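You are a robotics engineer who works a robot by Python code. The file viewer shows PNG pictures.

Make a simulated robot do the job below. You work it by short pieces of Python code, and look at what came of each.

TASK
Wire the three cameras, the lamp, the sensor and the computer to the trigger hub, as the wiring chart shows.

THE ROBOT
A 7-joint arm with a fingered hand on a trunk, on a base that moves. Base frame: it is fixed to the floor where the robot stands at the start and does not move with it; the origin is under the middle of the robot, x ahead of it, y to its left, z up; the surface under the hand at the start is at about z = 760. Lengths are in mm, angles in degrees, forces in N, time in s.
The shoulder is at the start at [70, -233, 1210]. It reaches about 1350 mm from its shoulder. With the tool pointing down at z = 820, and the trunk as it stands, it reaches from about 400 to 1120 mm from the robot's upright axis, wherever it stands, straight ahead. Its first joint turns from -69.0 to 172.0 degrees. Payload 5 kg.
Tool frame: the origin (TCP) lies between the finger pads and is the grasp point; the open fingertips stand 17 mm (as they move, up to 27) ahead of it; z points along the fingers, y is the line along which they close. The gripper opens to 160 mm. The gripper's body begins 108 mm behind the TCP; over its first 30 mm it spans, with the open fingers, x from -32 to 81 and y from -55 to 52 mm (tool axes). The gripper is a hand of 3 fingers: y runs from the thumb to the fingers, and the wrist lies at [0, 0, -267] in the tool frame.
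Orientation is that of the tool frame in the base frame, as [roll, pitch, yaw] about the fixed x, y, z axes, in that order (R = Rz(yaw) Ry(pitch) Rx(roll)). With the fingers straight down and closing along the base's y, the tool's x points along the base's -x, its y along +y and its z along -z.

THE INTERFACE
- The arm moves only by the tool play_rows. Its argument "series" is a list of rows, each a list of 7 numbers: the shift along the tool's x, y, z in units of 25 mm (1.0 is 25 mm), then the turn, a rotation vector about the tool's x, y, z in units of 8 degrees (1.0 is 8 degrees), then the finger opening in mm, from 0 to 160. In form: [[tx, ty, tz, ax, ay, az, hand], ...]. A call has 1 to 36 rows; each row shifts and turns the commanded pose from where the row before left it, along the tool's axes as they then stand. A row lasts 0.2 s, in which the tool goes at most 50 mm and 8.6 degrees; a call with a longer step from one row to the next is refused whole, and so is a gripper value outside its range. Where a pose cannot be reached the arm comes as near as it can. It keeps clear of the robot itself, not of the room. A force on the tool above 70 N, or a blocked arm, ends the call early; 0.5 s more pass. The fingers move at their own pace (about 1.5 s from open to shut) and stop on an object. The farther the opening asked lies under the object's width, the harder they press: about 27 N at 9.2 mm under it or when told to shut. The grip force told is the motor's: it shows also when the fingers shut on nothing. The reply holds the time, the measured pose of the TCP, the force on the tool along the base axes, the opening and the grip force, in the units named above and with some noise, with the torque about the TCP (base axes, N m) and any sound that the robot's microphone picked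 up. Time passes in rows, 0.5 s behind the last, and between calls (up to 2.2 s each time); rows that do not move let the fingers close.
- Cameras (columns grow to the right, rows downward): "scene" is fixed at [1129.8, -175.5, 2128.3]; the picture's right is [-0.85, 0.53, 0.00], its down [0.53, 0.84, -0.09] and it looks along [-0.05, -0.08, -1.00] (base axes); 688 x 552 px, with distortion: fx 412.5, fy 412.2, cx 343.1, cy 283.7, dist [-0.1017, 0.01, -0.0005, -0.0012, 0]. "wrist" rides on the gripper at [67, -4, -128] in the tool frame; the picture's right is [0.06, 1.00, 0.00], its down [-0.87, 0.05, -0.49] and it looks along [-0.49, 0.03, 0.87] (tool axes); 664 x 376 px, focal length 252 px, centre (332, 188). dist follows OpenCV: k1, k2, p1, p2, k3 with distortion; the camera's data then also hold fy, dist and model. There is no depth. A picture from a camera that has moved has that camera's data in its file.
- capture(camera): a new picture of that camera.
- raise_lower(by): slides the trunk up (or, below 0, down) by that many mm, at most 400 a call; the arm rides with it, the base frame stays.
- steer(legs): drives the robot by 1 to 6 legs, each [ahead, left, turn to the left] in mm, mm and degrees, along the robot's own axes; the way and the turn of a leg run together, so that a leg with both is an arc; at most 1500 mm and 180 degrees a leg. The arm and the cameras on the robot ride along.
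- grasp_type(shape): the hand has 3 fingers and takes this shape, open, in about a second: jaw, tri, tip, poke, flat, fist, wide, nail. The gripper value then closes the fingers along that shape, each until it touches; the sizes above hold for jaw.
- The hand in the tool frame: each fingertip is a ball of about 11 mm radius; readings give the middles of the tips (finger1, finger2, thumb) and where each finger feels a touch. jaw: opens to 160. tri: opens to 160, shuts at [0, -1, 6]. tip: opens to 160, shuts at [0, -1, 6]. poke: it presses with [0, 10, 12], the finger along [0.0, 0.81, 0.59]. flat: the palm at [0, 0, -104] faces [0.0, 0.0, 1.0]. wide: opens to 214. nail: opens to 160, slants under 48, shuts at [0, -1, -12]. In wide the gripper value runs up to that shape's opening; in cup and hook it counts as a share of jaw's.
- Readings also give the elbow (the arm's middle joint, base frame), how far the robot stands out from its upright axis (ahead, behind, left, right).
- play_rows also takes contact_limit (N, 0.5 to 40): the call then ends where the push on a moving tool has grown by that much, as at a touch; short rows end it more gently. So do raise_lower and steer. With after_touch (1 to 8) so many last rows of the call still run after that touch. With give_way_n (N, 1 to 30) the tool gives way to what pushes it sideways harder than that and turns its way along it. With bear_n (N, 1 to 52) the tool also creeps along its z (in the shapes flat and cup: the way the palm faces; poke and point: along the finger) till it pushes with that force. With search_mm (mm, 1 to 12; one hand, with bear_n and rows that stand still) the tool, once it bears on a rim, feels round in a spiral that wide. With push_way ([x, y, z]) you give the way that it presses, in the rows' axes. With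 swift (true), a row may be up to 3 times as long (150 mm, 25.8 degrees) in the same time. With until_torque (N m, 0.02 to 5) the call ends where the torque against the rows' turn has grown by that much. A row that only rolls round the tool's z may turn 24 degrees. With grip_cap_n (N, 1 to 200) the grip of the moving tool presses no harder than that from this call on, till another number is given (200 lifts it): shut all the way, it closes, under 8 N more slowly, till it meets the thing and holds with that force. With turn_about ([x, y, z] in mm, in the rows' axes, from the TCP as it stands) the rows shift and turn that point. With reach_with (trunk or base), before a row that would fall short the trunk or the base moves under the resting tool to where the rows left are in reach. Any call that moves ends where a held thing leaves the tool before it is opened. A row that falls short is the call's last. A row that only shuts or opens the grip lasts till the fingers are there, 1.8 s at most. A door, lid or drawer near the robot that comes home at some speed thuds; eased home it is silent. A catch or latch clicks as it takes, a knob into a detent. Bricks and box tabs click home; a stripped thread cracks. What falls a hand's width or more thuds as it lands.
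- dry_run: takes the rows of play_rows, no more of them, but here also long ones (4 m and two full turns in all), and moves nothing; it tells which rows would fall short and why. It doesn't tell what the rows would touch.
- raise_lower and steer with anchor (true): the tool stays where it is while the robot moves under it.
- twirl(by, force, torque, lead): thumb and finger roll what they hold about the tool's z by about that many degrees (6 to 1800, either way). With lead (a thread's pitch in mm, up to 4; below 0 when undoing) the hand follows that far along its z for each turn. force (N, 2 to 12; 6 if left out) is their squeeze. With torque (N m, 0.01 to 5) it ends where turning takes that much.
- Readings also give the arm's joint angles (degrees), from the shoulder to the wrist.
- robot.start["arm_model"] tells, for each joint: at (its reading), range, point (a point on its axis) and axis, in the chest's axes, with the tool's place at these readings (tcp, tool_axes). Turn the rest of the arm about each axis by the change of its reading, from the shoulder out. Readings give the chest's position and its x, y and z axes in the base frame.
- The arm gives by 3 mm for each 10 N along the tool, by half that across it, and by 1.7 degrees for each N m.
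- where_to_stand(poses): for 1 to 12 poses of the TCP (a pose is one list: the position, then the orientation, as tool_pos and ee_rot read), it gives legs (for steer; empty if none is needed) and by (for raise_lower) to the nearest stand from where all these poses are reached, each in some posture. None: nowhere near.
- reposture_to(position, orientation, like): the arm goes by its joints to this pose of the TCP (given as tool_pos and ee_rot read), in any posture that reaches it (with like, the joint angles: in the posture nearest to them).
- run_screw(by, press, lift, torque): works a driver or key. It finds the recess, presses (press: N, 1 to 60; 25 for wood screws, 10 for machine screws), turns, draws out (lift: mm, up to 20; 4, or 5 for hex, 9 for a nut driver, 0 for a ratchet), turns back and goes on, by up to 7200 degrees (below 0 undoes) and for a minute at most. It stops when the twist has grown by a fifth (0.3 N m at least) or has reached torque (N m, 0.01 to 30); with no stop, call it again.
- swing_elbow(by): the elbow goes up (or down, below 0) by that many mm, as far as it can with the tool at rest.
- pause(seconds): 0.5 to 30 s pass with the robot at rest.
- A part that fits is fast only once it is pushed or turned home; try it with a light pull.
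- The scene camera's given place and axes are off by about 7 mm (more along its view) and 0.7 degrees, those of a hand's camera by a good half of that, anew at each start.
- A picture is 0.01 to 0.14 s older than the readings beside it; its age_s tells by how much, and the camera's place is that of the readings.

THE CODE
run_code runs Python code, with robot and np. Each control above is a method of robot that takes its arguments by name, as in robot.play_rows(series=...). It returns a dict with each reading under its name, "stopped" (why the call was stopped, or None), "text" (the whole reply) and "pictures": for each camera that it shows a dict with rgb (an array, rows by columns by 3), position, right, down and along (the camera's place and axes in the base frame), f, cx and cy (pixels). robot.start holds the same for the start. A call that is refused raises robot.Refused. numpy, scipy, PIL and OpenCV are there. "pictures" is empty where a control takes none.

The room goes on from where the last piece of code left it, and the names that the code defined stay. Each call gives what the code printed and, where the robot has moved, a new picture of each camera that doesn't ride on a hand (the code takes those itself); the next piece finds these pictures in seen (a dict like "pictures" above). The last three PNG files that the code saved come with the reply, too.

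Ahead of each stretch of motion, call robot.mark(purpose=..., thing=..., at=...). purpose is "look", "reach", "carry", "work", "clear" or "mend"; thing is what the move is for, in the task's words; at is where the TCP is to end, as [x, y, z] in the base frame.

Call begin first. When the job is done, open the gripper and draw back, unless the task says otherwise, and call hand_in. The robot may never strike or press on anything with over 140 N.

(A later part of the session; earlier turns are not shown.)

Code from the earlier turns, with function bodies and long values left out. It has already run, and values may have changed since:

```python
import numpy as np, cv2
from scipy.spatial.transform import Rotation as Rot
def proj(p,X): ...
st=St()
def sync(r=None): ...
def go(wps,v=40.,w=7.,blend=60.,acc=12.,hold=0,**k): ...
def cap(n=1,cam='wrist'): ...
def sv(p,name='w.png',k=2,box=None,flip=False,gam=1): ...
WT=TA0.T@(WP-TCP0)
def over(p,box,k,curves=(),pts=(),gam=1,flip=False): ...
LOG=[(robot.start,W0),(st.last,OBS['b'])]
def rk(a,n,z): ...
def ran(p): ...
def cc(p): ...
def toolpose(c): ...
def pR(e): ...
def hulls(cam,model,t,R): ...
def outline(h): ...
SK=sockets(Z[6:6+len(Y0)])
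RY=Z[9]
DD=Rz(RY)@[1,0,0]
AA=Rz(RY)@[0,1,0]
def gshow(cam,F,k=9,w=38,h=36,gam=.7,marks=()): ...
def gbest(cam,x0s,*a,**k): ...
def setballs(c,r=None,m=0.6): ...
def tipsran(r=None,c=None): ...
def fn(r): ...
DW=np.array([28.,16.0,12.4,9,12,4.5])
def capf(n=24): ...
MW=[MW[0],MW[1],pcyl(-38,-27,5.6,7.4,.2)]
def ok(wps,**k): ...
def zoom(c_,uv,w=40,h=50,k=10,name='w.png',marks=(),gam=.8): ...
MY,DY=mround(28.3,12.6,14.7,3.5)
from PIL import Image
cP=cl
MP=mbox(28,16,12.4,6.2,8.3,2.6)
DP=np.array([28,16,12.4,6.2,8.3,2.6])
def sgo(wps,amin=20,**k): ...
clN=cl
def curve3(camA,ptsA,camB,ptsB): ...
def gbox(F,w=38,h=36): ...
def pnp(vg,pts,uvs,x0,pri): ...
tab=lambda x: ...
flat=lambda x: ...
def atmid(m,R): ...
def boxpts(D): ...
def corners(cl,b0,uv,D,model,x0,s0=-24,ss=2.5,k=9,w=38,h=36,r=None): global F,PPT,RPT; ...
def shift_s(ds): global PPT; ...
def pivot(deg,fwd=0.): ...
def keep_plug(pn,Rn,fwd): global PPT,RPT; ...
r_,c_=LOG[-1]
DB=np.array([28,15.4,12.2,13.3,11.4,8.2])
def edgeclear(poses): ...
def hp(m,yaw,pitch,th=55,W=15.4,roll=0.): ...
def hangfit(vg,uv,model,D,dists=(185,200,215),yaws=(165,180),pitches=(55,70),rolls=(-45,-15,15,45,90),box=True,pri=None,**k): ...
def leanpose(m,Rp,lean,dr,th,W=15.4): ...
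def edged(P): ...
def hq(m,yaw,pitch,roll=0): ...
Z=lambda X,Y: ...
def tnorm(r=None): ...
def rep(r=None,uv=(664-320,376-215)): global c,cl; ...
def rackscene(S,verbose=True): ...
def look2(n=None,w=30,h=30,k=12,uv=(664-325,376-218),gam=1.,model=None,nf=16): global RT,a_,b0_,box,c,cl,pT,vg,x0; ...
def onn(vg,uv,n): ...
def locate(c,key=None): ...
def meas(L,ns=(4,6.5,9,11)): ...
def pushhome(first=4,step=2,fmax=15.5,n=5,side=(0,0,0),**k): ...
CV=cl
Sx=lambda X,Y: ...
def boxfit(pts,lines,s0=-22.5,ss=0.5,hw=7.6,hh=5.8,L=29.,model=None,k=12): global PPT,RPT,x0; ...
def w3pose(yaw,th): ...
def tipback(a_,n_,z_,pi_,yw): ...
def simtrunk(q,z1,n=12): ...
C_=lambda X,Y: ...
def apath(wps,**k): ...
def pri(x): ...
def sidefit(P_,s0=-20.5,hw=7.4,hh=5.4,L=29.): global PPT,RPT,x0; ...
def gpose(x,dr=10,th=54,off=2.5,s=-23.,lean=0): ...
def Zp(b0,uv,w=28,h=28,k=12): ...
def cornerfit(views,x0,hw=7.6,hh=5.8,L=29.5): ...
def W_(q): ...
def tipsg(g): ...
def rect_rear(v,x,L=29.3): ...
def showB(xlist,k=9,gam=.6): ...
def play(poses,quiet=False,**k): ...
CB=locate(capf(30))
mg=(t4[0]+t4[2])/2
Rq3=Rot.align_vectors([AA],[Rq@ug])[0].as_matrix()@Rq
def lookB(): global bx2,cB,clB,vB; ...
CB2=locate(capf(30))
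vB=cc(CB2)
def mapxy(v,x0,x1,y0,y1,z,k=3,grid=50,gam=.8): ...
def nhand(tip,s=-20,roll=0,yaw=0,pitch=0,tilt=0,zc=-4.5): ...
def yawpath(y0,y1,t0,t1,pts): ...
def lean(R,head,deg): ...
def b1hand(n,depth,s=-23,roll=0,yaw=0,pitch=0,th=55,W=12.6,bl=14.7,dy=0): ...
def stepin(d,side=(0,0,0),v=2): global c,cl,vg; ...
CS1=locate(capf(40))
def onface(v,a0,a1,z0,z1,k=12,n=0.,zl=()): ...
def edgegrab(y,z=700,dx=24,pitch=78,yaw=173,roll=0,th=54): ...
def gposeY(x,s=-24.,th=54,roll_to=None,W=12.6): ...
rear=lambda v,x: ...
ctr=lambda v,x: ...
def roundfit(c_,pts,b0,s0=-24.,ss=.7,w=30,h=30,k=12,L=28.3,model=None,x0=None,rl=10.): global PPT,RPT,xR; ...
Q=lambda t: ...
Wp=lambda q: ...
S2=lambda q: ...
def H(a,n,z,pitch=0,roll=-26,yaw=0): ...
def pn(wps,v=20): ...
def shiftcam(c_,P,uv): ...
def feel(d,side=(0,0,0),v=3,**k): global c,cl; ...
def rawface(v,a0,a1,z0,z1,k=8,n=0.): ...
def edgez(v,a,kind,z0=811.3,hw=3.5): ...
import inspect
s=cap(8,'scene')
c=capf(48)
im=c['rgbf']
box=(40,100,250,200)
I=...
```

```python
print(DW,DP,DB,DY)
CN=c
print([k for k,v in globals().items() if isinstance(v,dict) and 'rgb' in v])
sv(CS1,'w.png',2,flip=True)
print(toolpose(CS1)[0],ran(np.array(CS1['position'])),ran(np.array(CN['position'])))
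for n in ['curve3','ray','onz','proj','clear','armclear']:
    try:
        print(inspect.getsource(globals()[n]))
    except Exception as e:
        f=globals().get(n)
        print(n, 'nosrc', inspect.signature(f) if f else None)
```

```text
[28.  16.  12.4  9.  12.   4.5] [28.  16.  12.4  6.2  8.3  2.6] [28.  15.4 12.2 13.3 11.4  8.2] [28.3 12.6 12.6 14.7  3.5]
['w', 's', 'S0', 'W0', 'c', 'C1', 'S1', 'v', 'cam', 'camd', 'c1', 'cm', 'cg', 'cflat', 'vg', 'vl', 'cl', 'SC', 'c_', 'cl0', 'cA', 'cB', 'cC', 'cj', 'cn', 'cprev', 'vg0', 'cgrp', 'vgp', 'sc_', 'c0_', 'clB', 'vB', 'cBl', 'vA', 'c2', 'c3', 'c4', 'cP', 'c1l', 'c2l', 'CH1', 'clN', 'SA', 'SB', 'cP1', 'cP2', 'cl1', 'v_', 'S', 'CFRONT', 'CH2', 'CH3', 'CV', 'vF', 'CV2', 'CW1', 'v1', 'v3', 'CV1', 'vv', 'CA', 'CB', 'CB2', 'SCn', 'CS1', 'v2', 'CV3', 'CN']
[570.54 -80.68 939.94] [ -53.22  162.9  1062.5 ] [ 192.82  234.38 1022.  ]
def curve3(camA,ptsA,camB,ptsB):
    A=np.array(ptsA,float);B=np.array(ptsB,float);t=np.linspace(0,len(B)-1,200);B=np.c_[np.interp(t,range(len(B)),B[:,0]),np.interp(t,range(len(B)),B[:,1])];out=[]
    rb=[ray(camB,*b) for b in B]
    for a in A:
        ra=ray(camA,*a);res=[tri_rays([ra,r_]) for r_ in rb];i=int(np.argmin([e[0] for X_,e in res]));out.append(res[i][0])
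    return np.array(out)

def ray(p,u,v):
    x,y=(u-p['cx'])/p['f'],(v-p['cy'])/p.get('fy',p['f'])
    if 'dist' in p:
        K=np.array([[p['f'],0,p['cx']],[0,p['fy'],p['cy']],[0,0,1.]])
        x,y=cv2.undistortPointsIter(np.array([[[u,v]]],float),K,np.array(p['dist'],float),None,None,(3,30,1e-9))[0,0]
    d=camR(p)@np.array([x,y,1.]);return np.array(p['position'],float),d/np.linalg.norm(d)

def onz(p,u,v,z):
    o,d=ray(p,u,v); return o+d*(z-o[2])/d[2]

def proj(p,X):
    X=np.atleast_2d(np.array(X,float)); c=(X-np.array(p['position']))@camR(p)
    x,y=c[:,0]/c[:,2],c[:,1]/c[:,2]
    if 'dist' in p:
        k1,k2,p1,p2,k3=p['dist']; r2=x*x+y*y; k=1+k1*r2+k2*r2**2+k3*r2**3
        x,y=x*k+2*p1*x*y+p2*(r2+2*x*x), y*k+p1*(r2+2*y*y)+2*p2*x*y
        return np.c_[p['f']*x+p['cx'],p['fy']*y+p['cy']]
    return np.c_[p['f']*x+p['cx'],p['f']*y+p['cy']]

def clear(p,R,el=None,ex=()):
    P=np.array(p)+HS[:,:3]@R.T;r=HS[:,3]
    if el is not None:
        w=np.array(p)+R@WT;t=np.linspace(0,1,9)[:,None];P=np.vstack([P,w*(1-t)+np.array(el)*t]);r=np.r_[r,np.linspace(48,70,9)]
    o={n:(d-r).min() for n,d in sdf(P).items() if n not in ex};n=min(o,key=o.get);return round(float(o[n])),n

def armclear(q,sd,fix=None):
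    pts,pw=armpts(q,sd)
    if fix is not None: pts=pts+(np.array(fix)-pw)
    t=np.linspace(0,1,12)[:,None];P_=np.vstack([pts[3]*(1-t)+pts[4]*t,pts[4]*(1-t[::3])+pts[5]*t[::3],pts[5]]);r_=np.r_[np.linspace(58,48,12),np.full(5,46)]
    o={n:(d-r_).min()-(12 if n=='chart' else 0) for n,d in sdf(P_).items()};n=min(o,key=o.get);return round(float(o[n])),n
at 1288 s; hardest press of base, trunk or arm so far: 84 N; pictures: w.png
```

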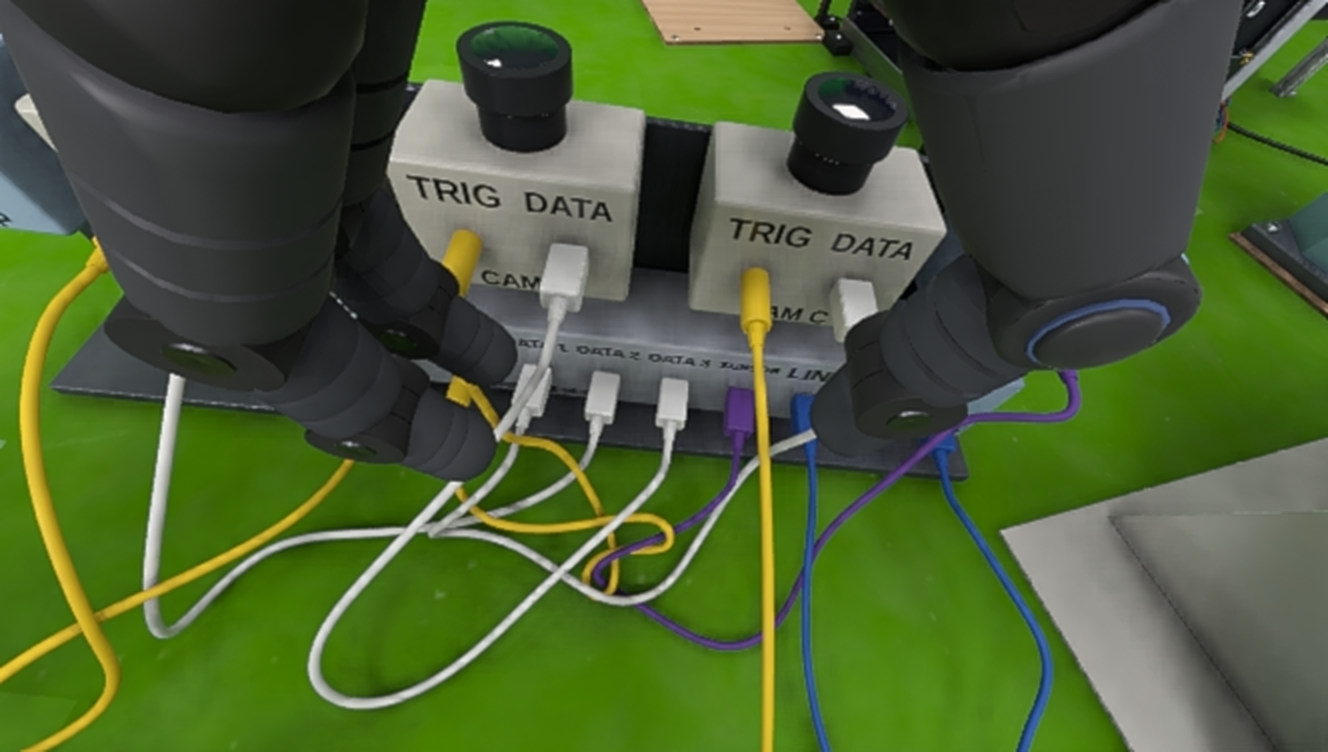

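```python
def purple_at(v):
    u=proj(v,SK['H_SENS']-DD*10+[0,0,6.2])[0]
    if not(5<u[0]<659 and 5<u[1]<371): return None
    px=np.asarray(v['rgb'],float)[int(u[1])-1:int(u[1])+2,int(u[0])-1:int(u[0])+2].mean((0,1));return (px[0]+px[2])/2-px[1]
cand=[]
for k,v in list(globals().items()):
    if isinstance(v,dict) and 'rgb' in v and 'dist' not in v and np.shape(v['rgb'])[0]==376:
        p_=purple_at(cc(v))
        if p_ is not None and p_>20: print(k,round(p_),ran(np.array(v['position'])).round(),v.get('time_s'))
for i,(r_,v) in enumerate(LOG):
    try:
        p_=purple_at(cc(v))
    except Exception as e: continue
    if p_ is not None and p_>20: print('LOG',i,r_['time_s'],round(p_),ran(np.array(v['position'])).round())
print(len(LOG))
```

```text
c 45 [ 193.  234. 1022.] None
cprev 44 [-182.  207.  912.] None
vB 30 [-83. 200. 991.] None
clN 44 [-247.  172.  977.] None
cP2 50 [ -68.  183. 1466.] None
CV 44 [-12. 300. 960.] None
CV1 39 [141. 288. 990.] None
vv 42 [140. 287. 992.] None
CB 31 [-83. 201. 989.] None
CB2 25 [-82. 202. 989.] None
CS1 46 [ -53.  163. 1062.] None
CV3 45 [ 195.  234. 1022.] None
CN 45 [ 193.  234. 1022.] None
LOG 101 597.5 44 [-107.  101.  908.]
LOG 105 612.2 42 [-183.  207.  912.]
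LOG 106 616.5 33 [-103.  152.  830.]
LOG 107 621.4 24 [-109.  155.  812.]
LOG 108 623.4 35 [-98. 144. 806.]
LOG 110 633.2 32 [-166.  183.  808.]
LOG 111 634.5 32 [-166.  183.  808.]
LOG 114 641.2 27 [-109.  176.  824.]
LOG 115 644.1 44 [-249.  172.  977.]
LOG 125 832.4 44 [-218.  191.  864.]
126
at 1288 s; hardest press of base, trunk or arm so far: 84 N; pictures: none, as the robot has not moved
```

```python
def crop(v,P,w=34,h=26,k=7):
    vg=cc(v);u=proj(vg,P)[0];return zoom(vg,u,w=w,h=h,k=k,name=None,marks=[proj(vg,SK['H_SENS'])[0]])
Ps=SK['H_SENS']-DD*12
L=[LOG[101][1],LOG[105][1],LOG[115][1],LOG[125][1],vB,CB,CV,CS1,CN]
ims=[crop(v,Ps) for v in L]
Image.fromarray(np.vstack([np.hstack(ims[i:i+3]) for i in (0,3,6)])).save('w.png')
```

```text
at 1288 s; hardest press of base, trunk or arm so far: 84 N; pictures: w.png
```

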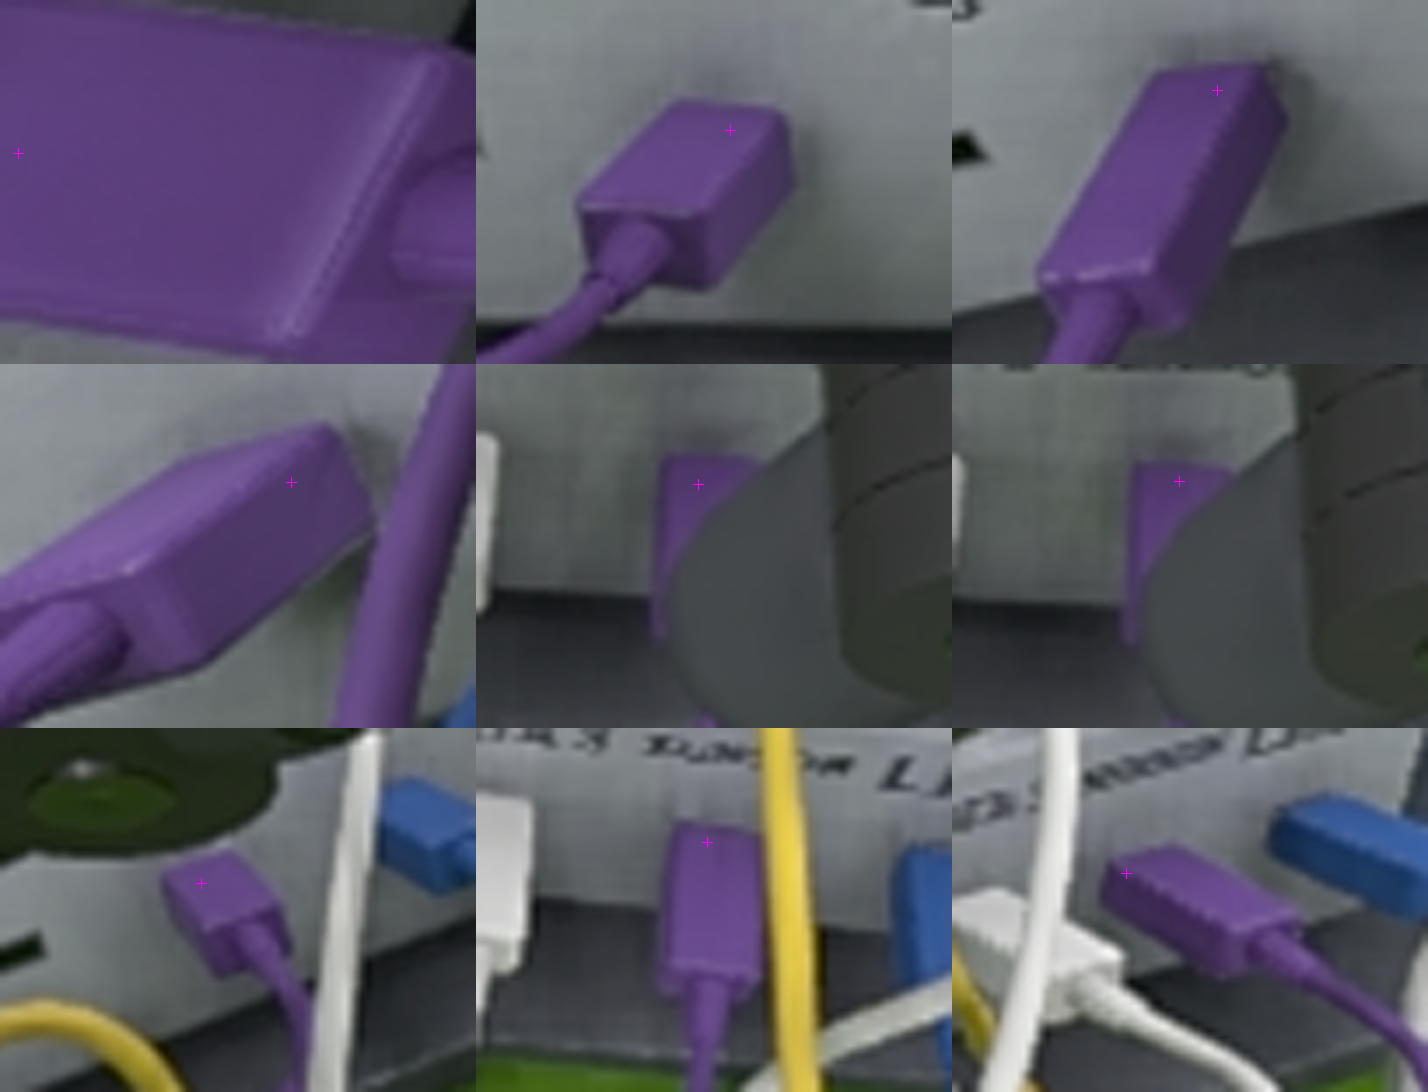

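```python
vA_,vB_=cc(CS1),cc(CN)
fl=lambda P:[(664-x/2,376-y/2) for x,y in P]
hf=lambda P:[(x/2,y/2) for x,y in P]
# yellow C_TRIG
yA=fl([(757,335),(762,400),(766,480),(768,580),(769,680),(768,745)])
yB=hf([(205,463),(150,440),(110,400),(98,360),(110,310),(150,260),(200,210),(235,160),(250,100),(265,55),(300,37),(350,45),(430,80),(520,150),(570,205)])
Y=curve3(vA_,yA,vB_,yB);print(np.array([ran(p) for p in Y]).round())
wA=fl([(810,435),(770,455),(740,485),(710,535),(680,580),(640,600),(600,595),(560,570),(500,542),(440,533)])
wB=hf([(135,476),(100,468),(92,450),(105,420),(140,370),(180,320),(190,280),(180,220),(158,175),(155,155),(175,146),(240,152),(320,150),(365,140)])
W=curve3(vA_,wA,vB_,wB);print(np.array([ran(p) for p in W]).round())
pA=fl([(738,445),(735,475),(715,505),(680,528),(630,550),(600,572)])
pB=hf([(220,318),(195,305),(180,280),(178,240),(185,215),(198,195)])
P=curve3(vA_,pA,vB_,pB);print(np.array([ran(p) for p in P]).round())
w3A=fl([(670,435),(660,480),(620,520),(560,575),(480,640),(400,695),(340,700),(315,660),(350,590),(440,490),(520,420),(555,330)])
w3B=hf([(270,308),(235,290),(215,250),(208,180),(208,100),(215,20),(220,0),(335,0),(352,50),(352,130),(335,200),(305,280),(292,340),(288,400)])
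W3=curve3(vA_,w3A,vB_,w3B);print(np.array([ran(p) for p in W3]).round())
print(ran(st.p))
SS=SK['H_SENS']
for n_ in (120,80,52,40):
    p=SS-DD*n_-Rq3@mg;print(n_,ran(p).round(),[ran(p+Rq3@t).round().tolist() for t in tipsg(40)],'palm',ran(p+Rq3@[0,0,-108]).round(),'cam',ran(p+Rq3@[67,-4,-128]).round(),'wrist',ran(p+Rq3@WT).round())
```

```text
[[-103.   33.  908.]
 [-105.   59.  901.]
 [-114.   80.  873.]
 [-118.   99.  838.]
 [ -91.  126.  888.]
 [ -82.  137.  898.]]
[[-130.   63.  884.]
 [-121.   61.  859.]
 [-198.  -67.  505.]
 [-111.   73.  767.]
 [ -95.   98.  760.]
 [ -72.  113.  773.]
 [ -51.  117.  804.]
 [ -33.  114.  835.]
 [   7.   89.  775.]
 [  -7.  124.  920.]]
[[-119.   34.  811.]
 [-117.   52.  809.]
 [-107.   67.  803.]
 [ -88.   82.  804.]
 [ -63.   97.  813.]
 [ -49.  105.  801.]]
[[-84.  11. 770.]
 [-90.  -4. 652.]
 [-57.  84. 817.]
 [-31. 110. 807.]
 [  2. 139. 795.]
 [ 32. 161. 788.]
 [ 44. 164. 820.]
 [ 40. 153. 861.]
 [ 26. 135. 884.]
 [  9. 100. 883.]
 [-12.  69. 882.]
 [-25.  48. 903.]]
[173.13 108.23 955.29]
120 [-124.  120.  820.] [[-90.0, 115.0, 820.0], [-106.0, 100.0, 841.0], [-150.0, 124.0, 803.0]] palm [-130.  211.  879.] cam [-99. 261. 841.] wrist [-138.  343.  966.]
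80 [-124.   80.  820.] [[-90.0, 75.0, 820.0], [-106.0, 60.0, 841.0], [-150.0, 84.0, 803.0]] palm [-130.  171.  879.] cam [-99. 221. 841.] wrist [-138.  303.  966.]
52 [-124.   52.  820.] [[-90.0, 47.0, 820.0], [-106.0, 32.0, 841.0], [-150.0, 56.0, 803.0]] palm [-130.  143.  879.] cam [-99. 193. 841.] wrist [-138.  275.  966.]
40 [-124.   40.  820.] [[-90.0, 35.0, 820.0], [-106.0, 20.0, 841.0], [-150.0, 44.0, 803.0]] palm [-130.  131.  879.] cam [-99. 181. 841.] wrist [-138.  263.  966.]
at 1288 s; hardest press of base, trunk or arm so far: 84 N; pictures: none, as the robot has not moved
```

```python
S_=SK['H_SENS']
def Vp(n,da=0,dz=0): return S_-DD*n+AA*da+[0,0,dz]-Rq3@mg
sync()
print(np.degrees(Rot.from_matrix(st.R.T@Rq3).magnitude()))
wps=[(Vp(150,130,135),Rq3,40),(Vp(150,8,110),Rq3,50),(Vp(128,8,35),Rq3,50),(Vp(78,8,18),Rq3,50)]
ok(wps);print(apath(wps));print(pn(wps))
w2=wps+[(Vp(56,3,6),Rq3,20),(Vp(50,0,0),Rq3,3.6),(Vp(36,0,0),Rq3,3.6)]
ok(w2);print(apath(w2));print(pn(w2))
```

```text
24.540114586703094
14 clear (87, 'holder1') | every row is in reach
((114, 'panel'), 1, array([  79.,   65., -143.,   95.,    4.,  -61.,   86.]), array([ 207., -240., 1453.]))
[('H_LINK', (31.8, 'thnail')), ('H_D3', (31.9, 'f1nail')), ('C_TRIG', (32.4, 'f20.75')), ('H_SENS', (39.7, 'th0.0')), ('table', (57.4, 'thnail')), ('A_TRIG', (67.2, 'f2nail'))]
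15 clear (87, 'holder1') | every row is in reach
((114, 'panel'), 1, array([  77.,   64., -142.,   89.,    3.,  -56.,   88.]), array([ 214., -229., 1441.]))
[('H_SENS', (-1.3, 'th0.0')), ('H_D3', (4.7, 'f10.5')), ('H_LINK', (5.6, 'th0.5')), ('hub', (11.2, 'f20.0')), ('C_TRIG', (28.7, 'f21.25')), ('table', (54.5, 'thnail'))]
at 1288 s; hardest press of base, trunk or arm so far: 84 N; pictures: scene
```

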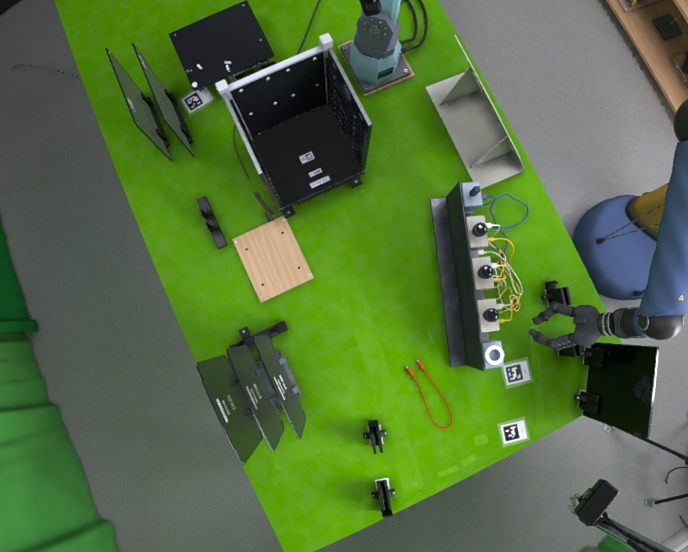

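```python
robot.mark(purpose='reach',thing='purple plug in HUB SENSOR',at=Vp(38).round().tolist())
r=sgo(wps[:3],v=35,contact_limit=None) if False else sgo(wps[:3],v=35)
c=capf(12);sv(c,'w.png',2,flip=True);print(fn(r),r['joint angles'],r['elbow'])
```

```text
13 clear (88, 'holder1') | every row is in reach
arm ((114, 'panel'), 1, array([  81.,   66., -146.,  102.,    7.,  -67.,   83.]), array([ 200., -249., 1463.]))
t 1290.6 pos [509.6, -108.7, 855.9] rot [139.7, 44.5, 106.5] F [-0.1, 1.0, -0.3] M [-0.02, -0.01, -0.04] w 48.1 gf 0.0 stop None
[ 0.85  0.54 -0.3 ] [61.6, 71.4, -121.6, 101.5, 17.2, -65.9, 63.8] [156.3, -299.4, 1411.2]
at 1291 s; hardest press of base, trunk or arm so far: 84 N; pictures: scene, w.png
```

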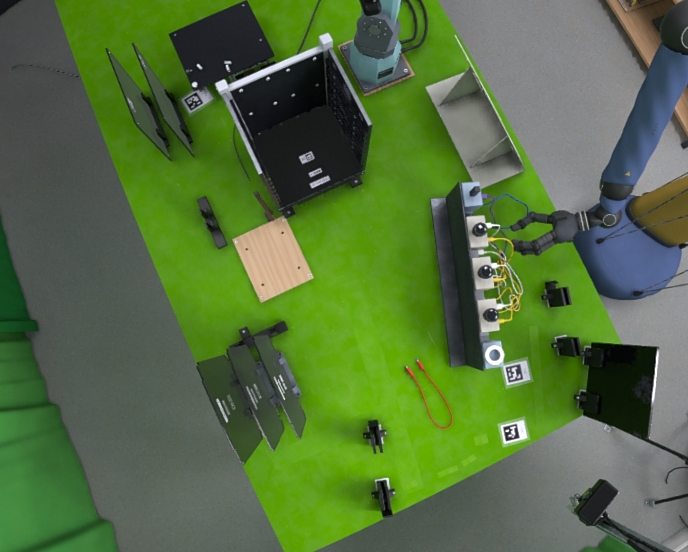

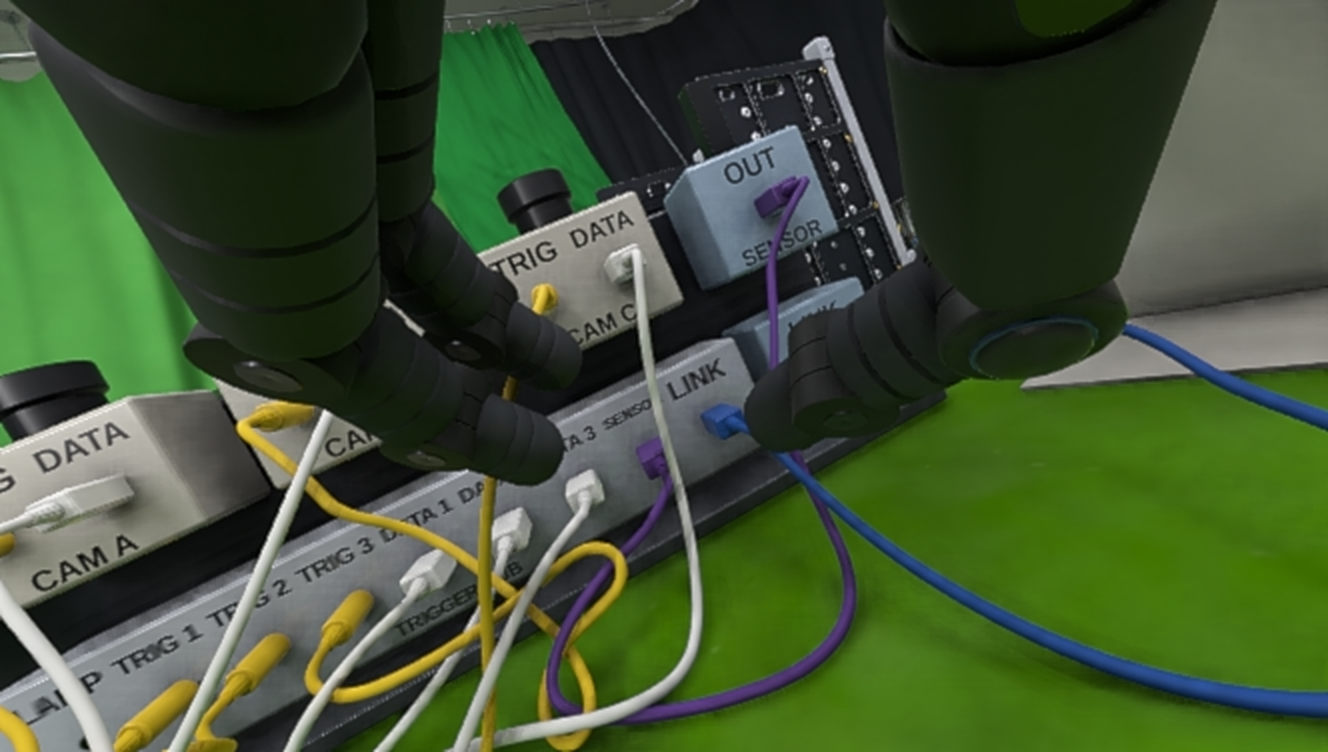

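```python
CQ1=c
w=[(Vp(80,8,18),Rq3,44),(Vp(60,3,6),Rq3,22)]
r=sgo(w,v=14,acc=7,hold=1)
c=capf(12);sv(c,'w.png',2,flip=True);print(fn(r),tnorm(r));print(tipsran(c=c)-ran(S_))
```

```text
7 clear (115, 'holder1') | every row is in reach
arm ((153, 'holder1'), 27, array([  60.,   69., -118.,   92.,    9.,  -58.,   71.]), array([ 159., -276., 1403.]))
t 1292.7 pos [568.8, -144.4, 825.6] rot [139.7, 44.5, 106.6] F [0.3, -0.4, -0.4] M [-0.05, -0.01, 0.03] w 23.6 gf 0.0 stop None
[-0.22 -0.45 -0.4 ] [None, None, None]
[[ 26.14  57.45  10.18]
 [ 11.73  42.81  32.24]
 [-18.05  62.65   2.26]]
at 1293 s; hardest press of base, trunk or arm so far: 84 N; pictures: scene, w.png
```

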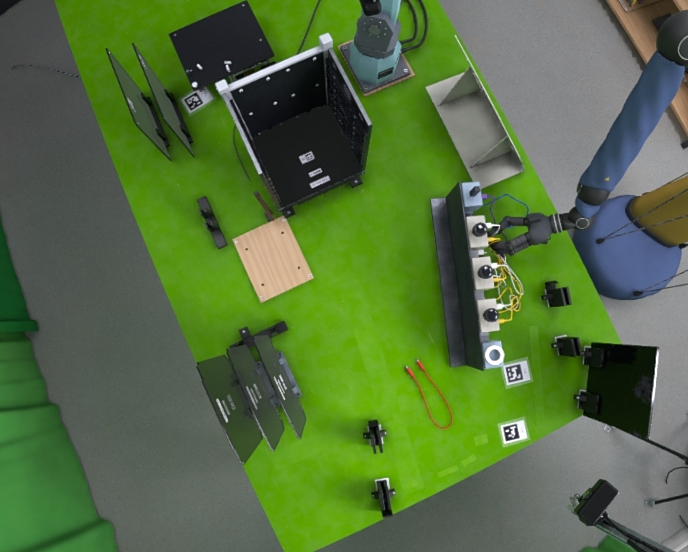

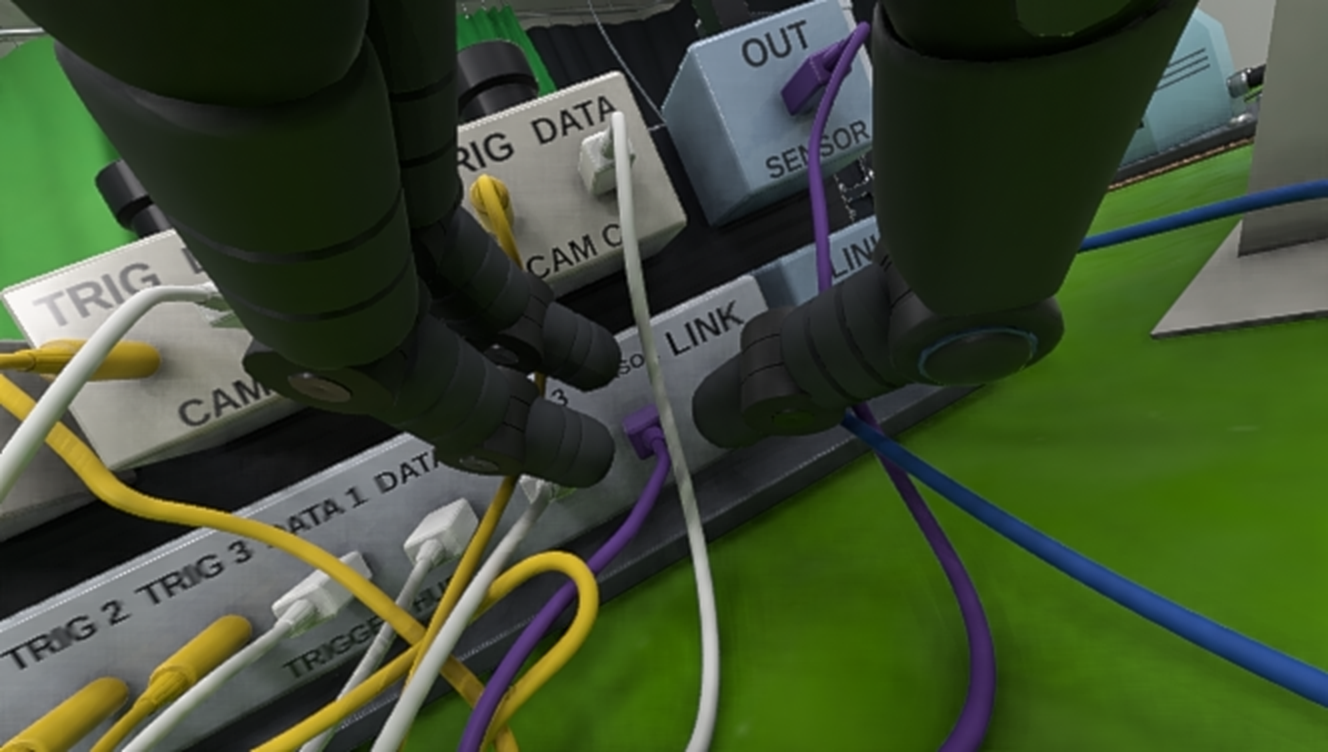

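```python
CQ2=capf(24);vg=cc(CQ2)
def ovl(vg,names_,w=40,h=30,k=10,at=None):
    u=proj(vg,S_-DD*20 if at is None else at)[0];b=(int(u[0]-w),int(u[1]-h),int(u[0]+w),int(u[1]+h))
    ol=[]
    for n_,M_,pr in names_: ol+=[outline(q) for q in hulls(vg,M_,SK[n_]-DD*pr,pR([RY,0,0]))]
    Image.fromarray(np.hstack([over(vg,b,k,gam=.7)[::-1,::-1],over(vg,b,k,ol,gam=.7)[::-1,::-1]])).save('f.png')
ovl(vg,[('H_SENS',MP,1.2)],w=24,h=24,k=14)
```

```text
at 1293 s; hardest press of base, trunk or arm so far: 84 N; pictures: f.png
```

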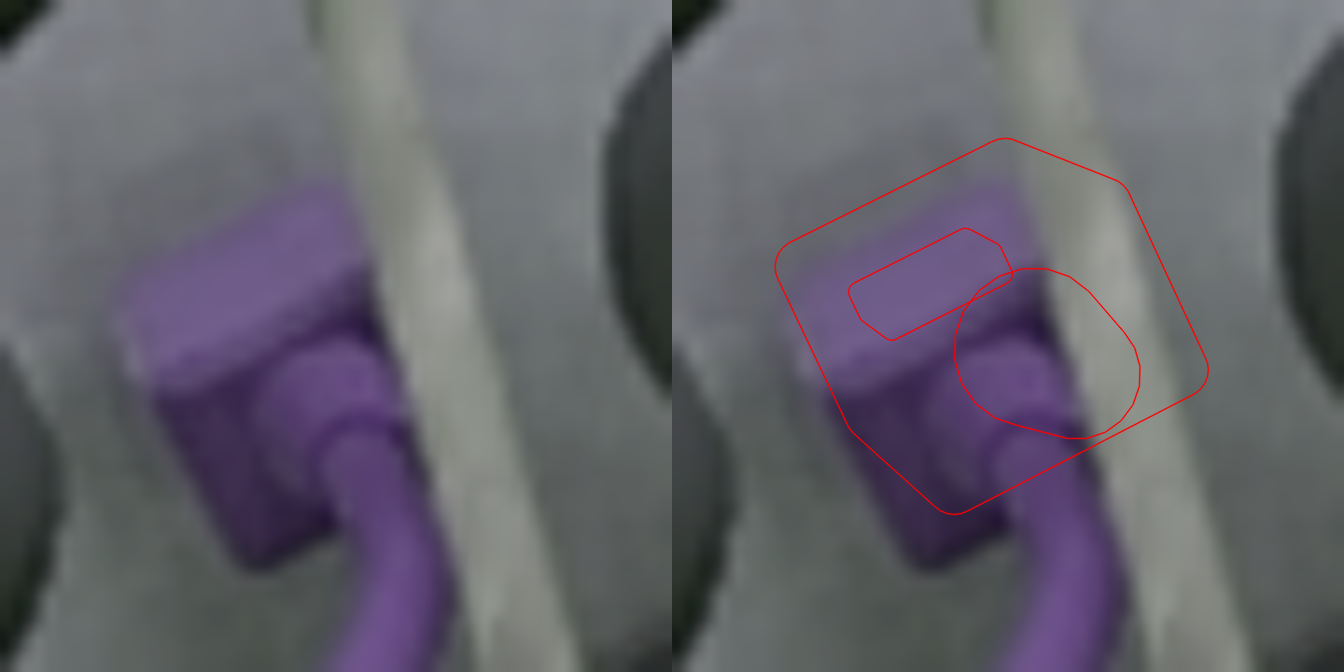

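```python
setballs(CQ2)
def fitplug(vg,n_,M_,D_,pr=1.0,use=(0,2),sd=.4):
    x0=np.r_[SK[n_]-DD*pr,RY,0,0]
    pri=lambda x:[(ran(x[:3])[1]-pr)/sd,(x[3]-RY)/6,x[4]/6,x[5]/4]
    F=gbest(vg,[x0+np.r_[d,0,0,0] for d in ([0,0,0],[0,0,-2],AA+[0,0,-2],-AA+[0,0,-2])],M_,D_,pri,box=True,use=use,rngs=(4,3,2,1.5,1.2));x=F['x']
    print(n_,'sc %.0f'%F['sc'],(ran(x[:3])-ran(SK[n_])).round(1),(x[3:]-[RY,0,0]).round(1),'rear',(ran(x[:3]-pR(x[3:])[:,0]*D_[0])-ran(SK[n_])).round(1),F['sd']);return F
F1=fitplug(vg,'H_SENS',MP,DP);F2=fitplug(vg,'H_D2',MW,DW)
Image.fromarray(np.hstack([gshow(vg,F1,w=24,h=24,k=8),gshow(vg,F2,w=24,h=24,k=8)])).save('f.png')
```

```text
H_SENS sc 37 [ 0.7  1.  -2.4] [-3.6  0.3 -0.7] rear [ 2.5 29.  -2.3] [0.34 0.22 0.23 0.32 0.51 0.87]
H_D2 sc 81 [ 0.3  1.4 -1.8] [-6.3 -2.8  5.2] rear [ 3.4 29.2 -3.1] [0.35 0.12 0.09 0.31 0.2  0.41]
at 1293 s; hardest press of base, trunk or arm so far: 84 N; pictures: f.png
```

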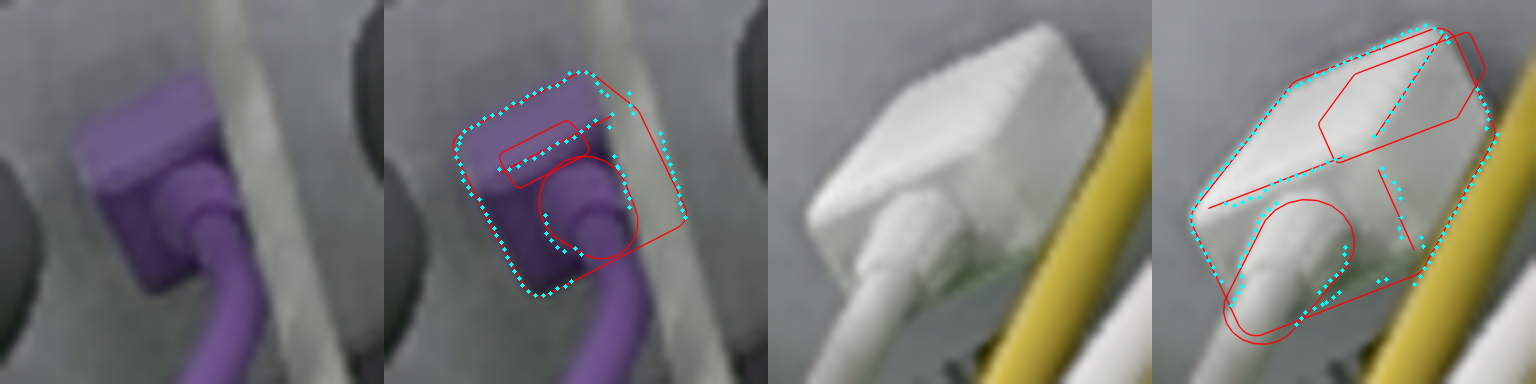

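```python
coff=-(AA*0.7+np.array([0,0,-2.2]))
robot.mark(purpose='work',thing='purple plug in HUB SENSOR',at=Vp(37,1.5,-2).round().tolist())
r=go([(Vp(46,1.8,-2),Rq3,15),(Vp(44,1.8,-2),Rq3,3.6)],v=6,acc=6,hold=4,blend=2)
c=capf(12);sv(c,'w.png',2,flip=True);print(fn(r),tnorm(r),r['fingertips']);print(tipsran(c=c)-ran(S_))
```

```text
t 1294.8 pos [583.1, -153.5, 818.5] rot [139.7, 44.5, 106.6] F [-1.8, 0.1, 0.7] M [-0.02, -0.04, 0.02] w 4.0 gf 3.0 stop None
[0.26 0.9  0.71] [None, None, None] [[15.1, 10.3, 5.3], [-14.8, 9.2, 5.5], [-0.5, -9.1, 2.5]]
[[15.5  43.39 -2.06]
 [-1.04 28.9  18.24]
 [-9.31 42.93  1.41]]
at 1295 s; hardest press of base, trunk or arm so far: 84 N; pictures: scene, w.png
```

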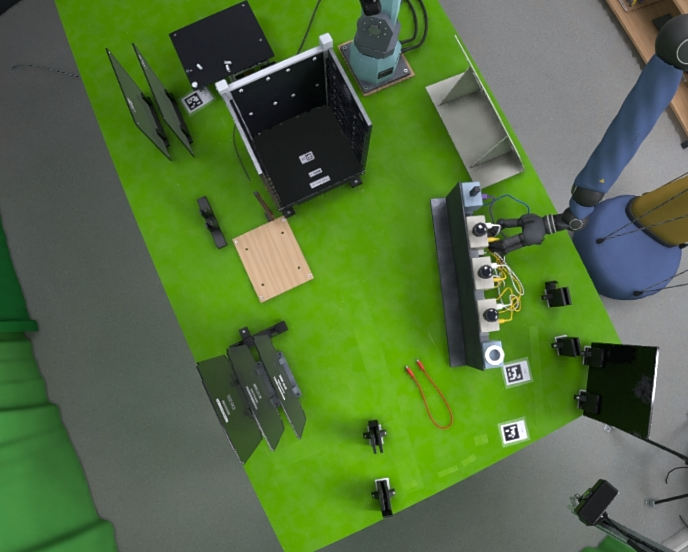

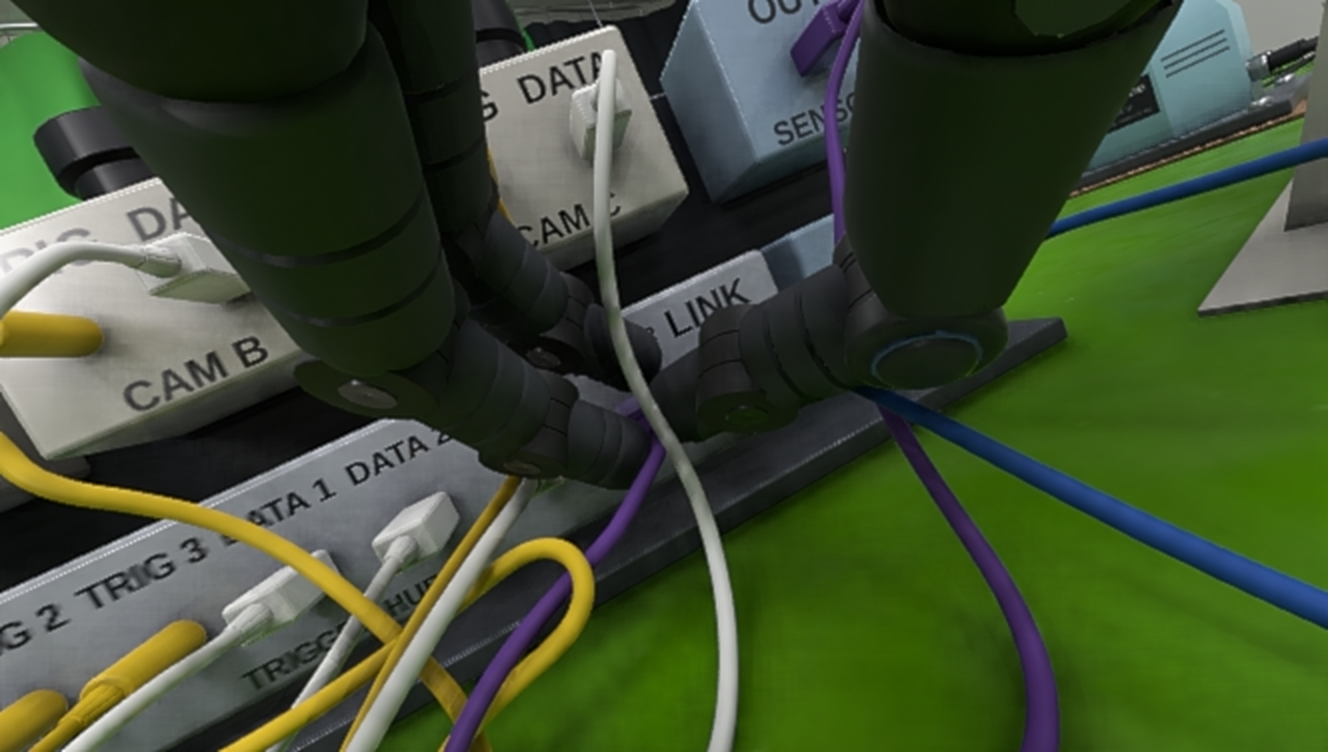

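```python
r=feel(5,side=(0,0,-1.2),v=3);print(r['fingertips'],tnorm(r));sv(c,'w.png',2,flip=True)
```

```text
t 1296.1 F [-0.2  1.4  1. ] gf 0.2 tip [0.7 5.1 2.1] mid [-0.1 38.  -0.3] f2 [-1.  23.3 20.8] w 0.7 None
[[15.0, 11.1, 5.3], [-14.8, 12.0, 6.0], [0.1, -12.3, 5.0]] [None, None, None]
at 1296 s; hardest press of base, trunk or arm so far: 84 N; pictures: scene, w.png
```

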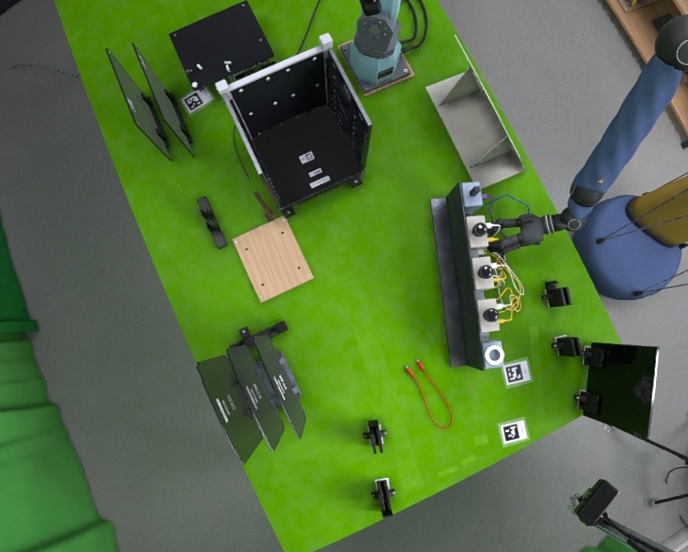

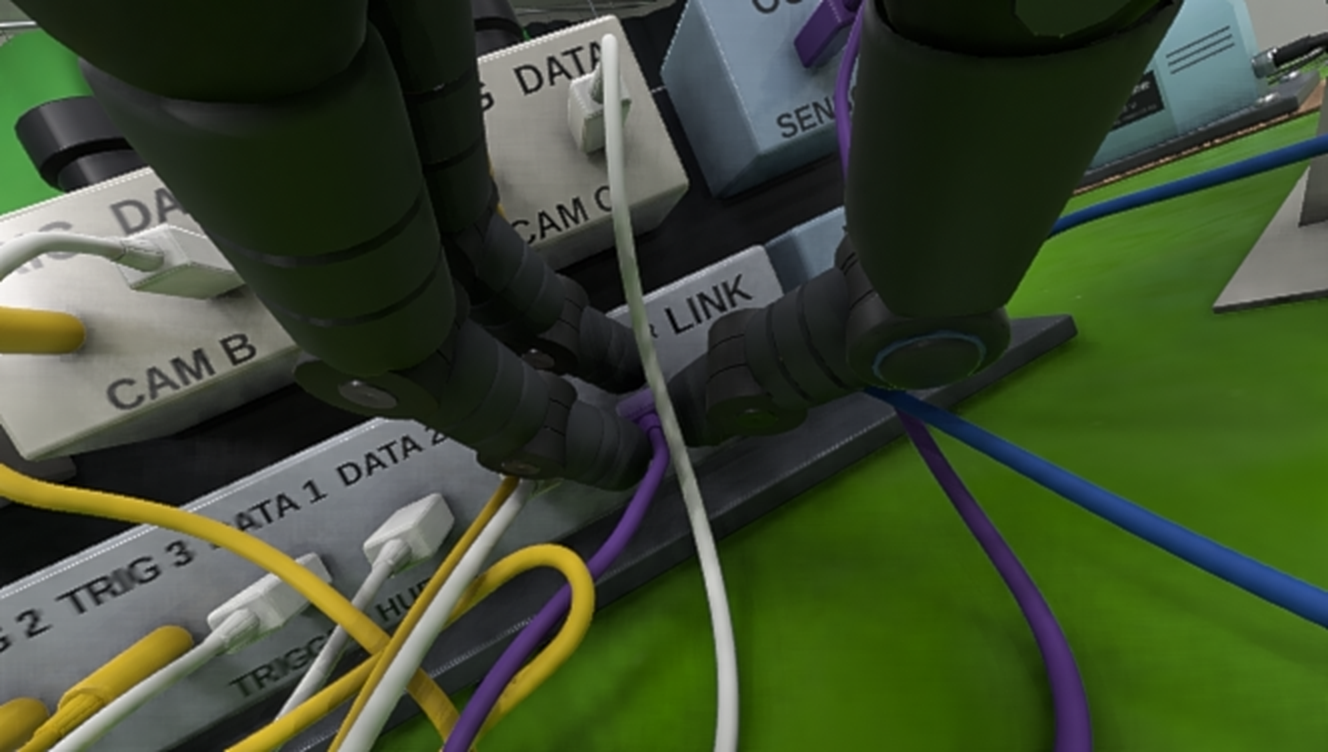

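```python
for i in range(4):
    r=feel(2.5 if i==0 else 2,v=2);print('   ',r['fingertips'],tnorm(r),r.get('heard'))
    if r.get('heard') or fn(r)[1]>13 or r['stopped']:break
sv(c,'w.png',2,flip=True)
```

```text
time_s: 1296.7
tool_pos: [587.8, -154.4, 816.9]
ee_rot: [139.7, 44.5, 106.6]
wrist_force: [-0.2, 0.5, 1.1]
moment: [-0.01, -0.05, -0.02]
width: 3.3
finger_force: 0.1
shape: jaw
fingertips: [[14.7, 11.8, 6.1], [-14.8, 12.0, 6.0], [-0.2, -13.8, 4.5]]
joint angles: [60.1, 68.3, -118.4, 88.3, 9.2, -56.2, 71.0]
elbow: [170.8, -280.8, 1391.1]
joints allow a turn about the tool's z of: [340.0, -260.0]
trunk travel left (down, up): [-918.0, 22.0]
robot x, y, heading: [-363.2, 310.7, 22.7]
stands out: [735.0, 280.0, 280.0, 836.0]
chest position: [-352.1, 299.3, 1526.9]
chest axes: [[0.9244, 0.3814, -0.0029], [-0.3814, 0.9244, 0.0061], [0.005, -0.0045, 1.0]]
hardest press of base, trunk or arm so far: 84 N
stops so far: 2, the hardest at 76 N
stopped in row 1: the held thing left the tool; the commanded pose is now the measured one
t 1296.7 F [0.4 0.4 1.1] gf 0.1 tip [0.9 4.9 2.3] mid [-0.3 37.6 -0.2] f2 [-0.7 23.1 20.9] w 3.3 stopped in row 1: the held thing left the tool; the commanded pose is now the measured one
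    [[14.7, 11.8, 6.1], [-14.8, 12.0, 6.0], [-0.2, -13.8, 4.5]] [None, None, None] None
at 1297 s; hardest press of base, trunk or arm so far: 84 N; pictures: scene, w.png
```

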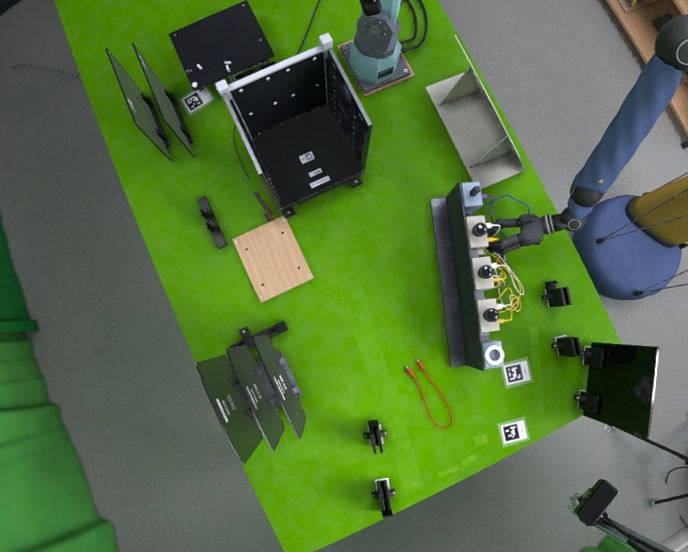

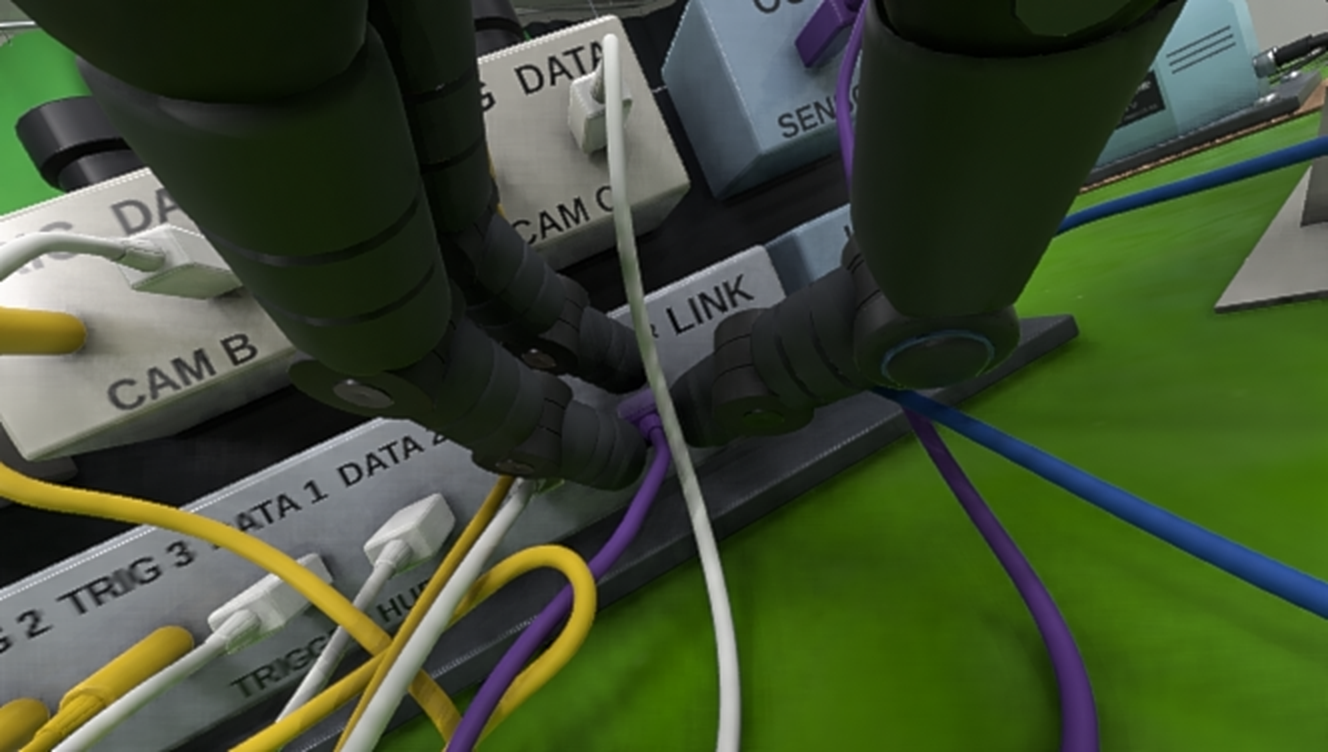

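```python
print(st.g)
for i in range(4):
    r=feel(3 if i==0 else 2,v=2);print('   ',r['fingertips'],tnorm(r),r.get('heard'))
    if r.get('heard') or fn(r)[1]>12.5 or r['stopped']:break
sv(c,'w.png',2,flip=True)
```

```text
3.6
t 1297.6 F [-0.1  1.9  0.5] gf 0.1 tip [2.1 4.5 3.4] mid [ 1.3 37.2  1. ] f2 [ 0.5 22.7 22. ] w 2.8 None
    [[14.7, 11.8, 6.1], [-14.8, 12.0, 6.0], [0.3, -13.0, 4.5]] [None, None, [6.4, -9.0, -0.4]] None
t 1298.7 F [-0.5  3.4  1.1] gf 0.1 tip [1.8 1.  3. ] mid [ 0.4 33.7  0.6] f2 [ 1.1 17.6 22.3] w 3.8 None
    [[14.7, 11.8, 6.1], [-15.5, 13.5, 7.0], [-0.4, -14.1, 4.5]] [None, None, [7.8, -6.9, -1.0]] None
t 1299.3 F [-0.9  5.   1.6] gf 0.0 tip [2.4 0.6 3. ] mid [ 1.  33.4  0.7] f2 [ 0.3 18.  20.9] w 3.1 None
    [[14.7, 11.8, 6.1], [-14.9, 11.4, 7.1], [-0.4, -14.1, 4.5]] [[-6.1, -4.9, -0.7], None, [9.4, -5.3, -0.9]] None
t 1300.3 F [-1.   6.9  2.5] gf 0.1 tip [ 2.1 -0.8  2.1] mid [ 1.6 31.9 -0.1] f2 [ 0.  16.9 20.2] w 4.6 None
    [[15.4, 13.6, 6.2], [-14.8, 11.5, 6.7], [-0.4, -14.1, 4.5]] [[-7.2, -5.9, -0.3], None, [8.7, -4.2, -0.2]] None
at 1300 s; hardest press of base, trunk or arm so far: 84 N; pictures: scene, w.png
```

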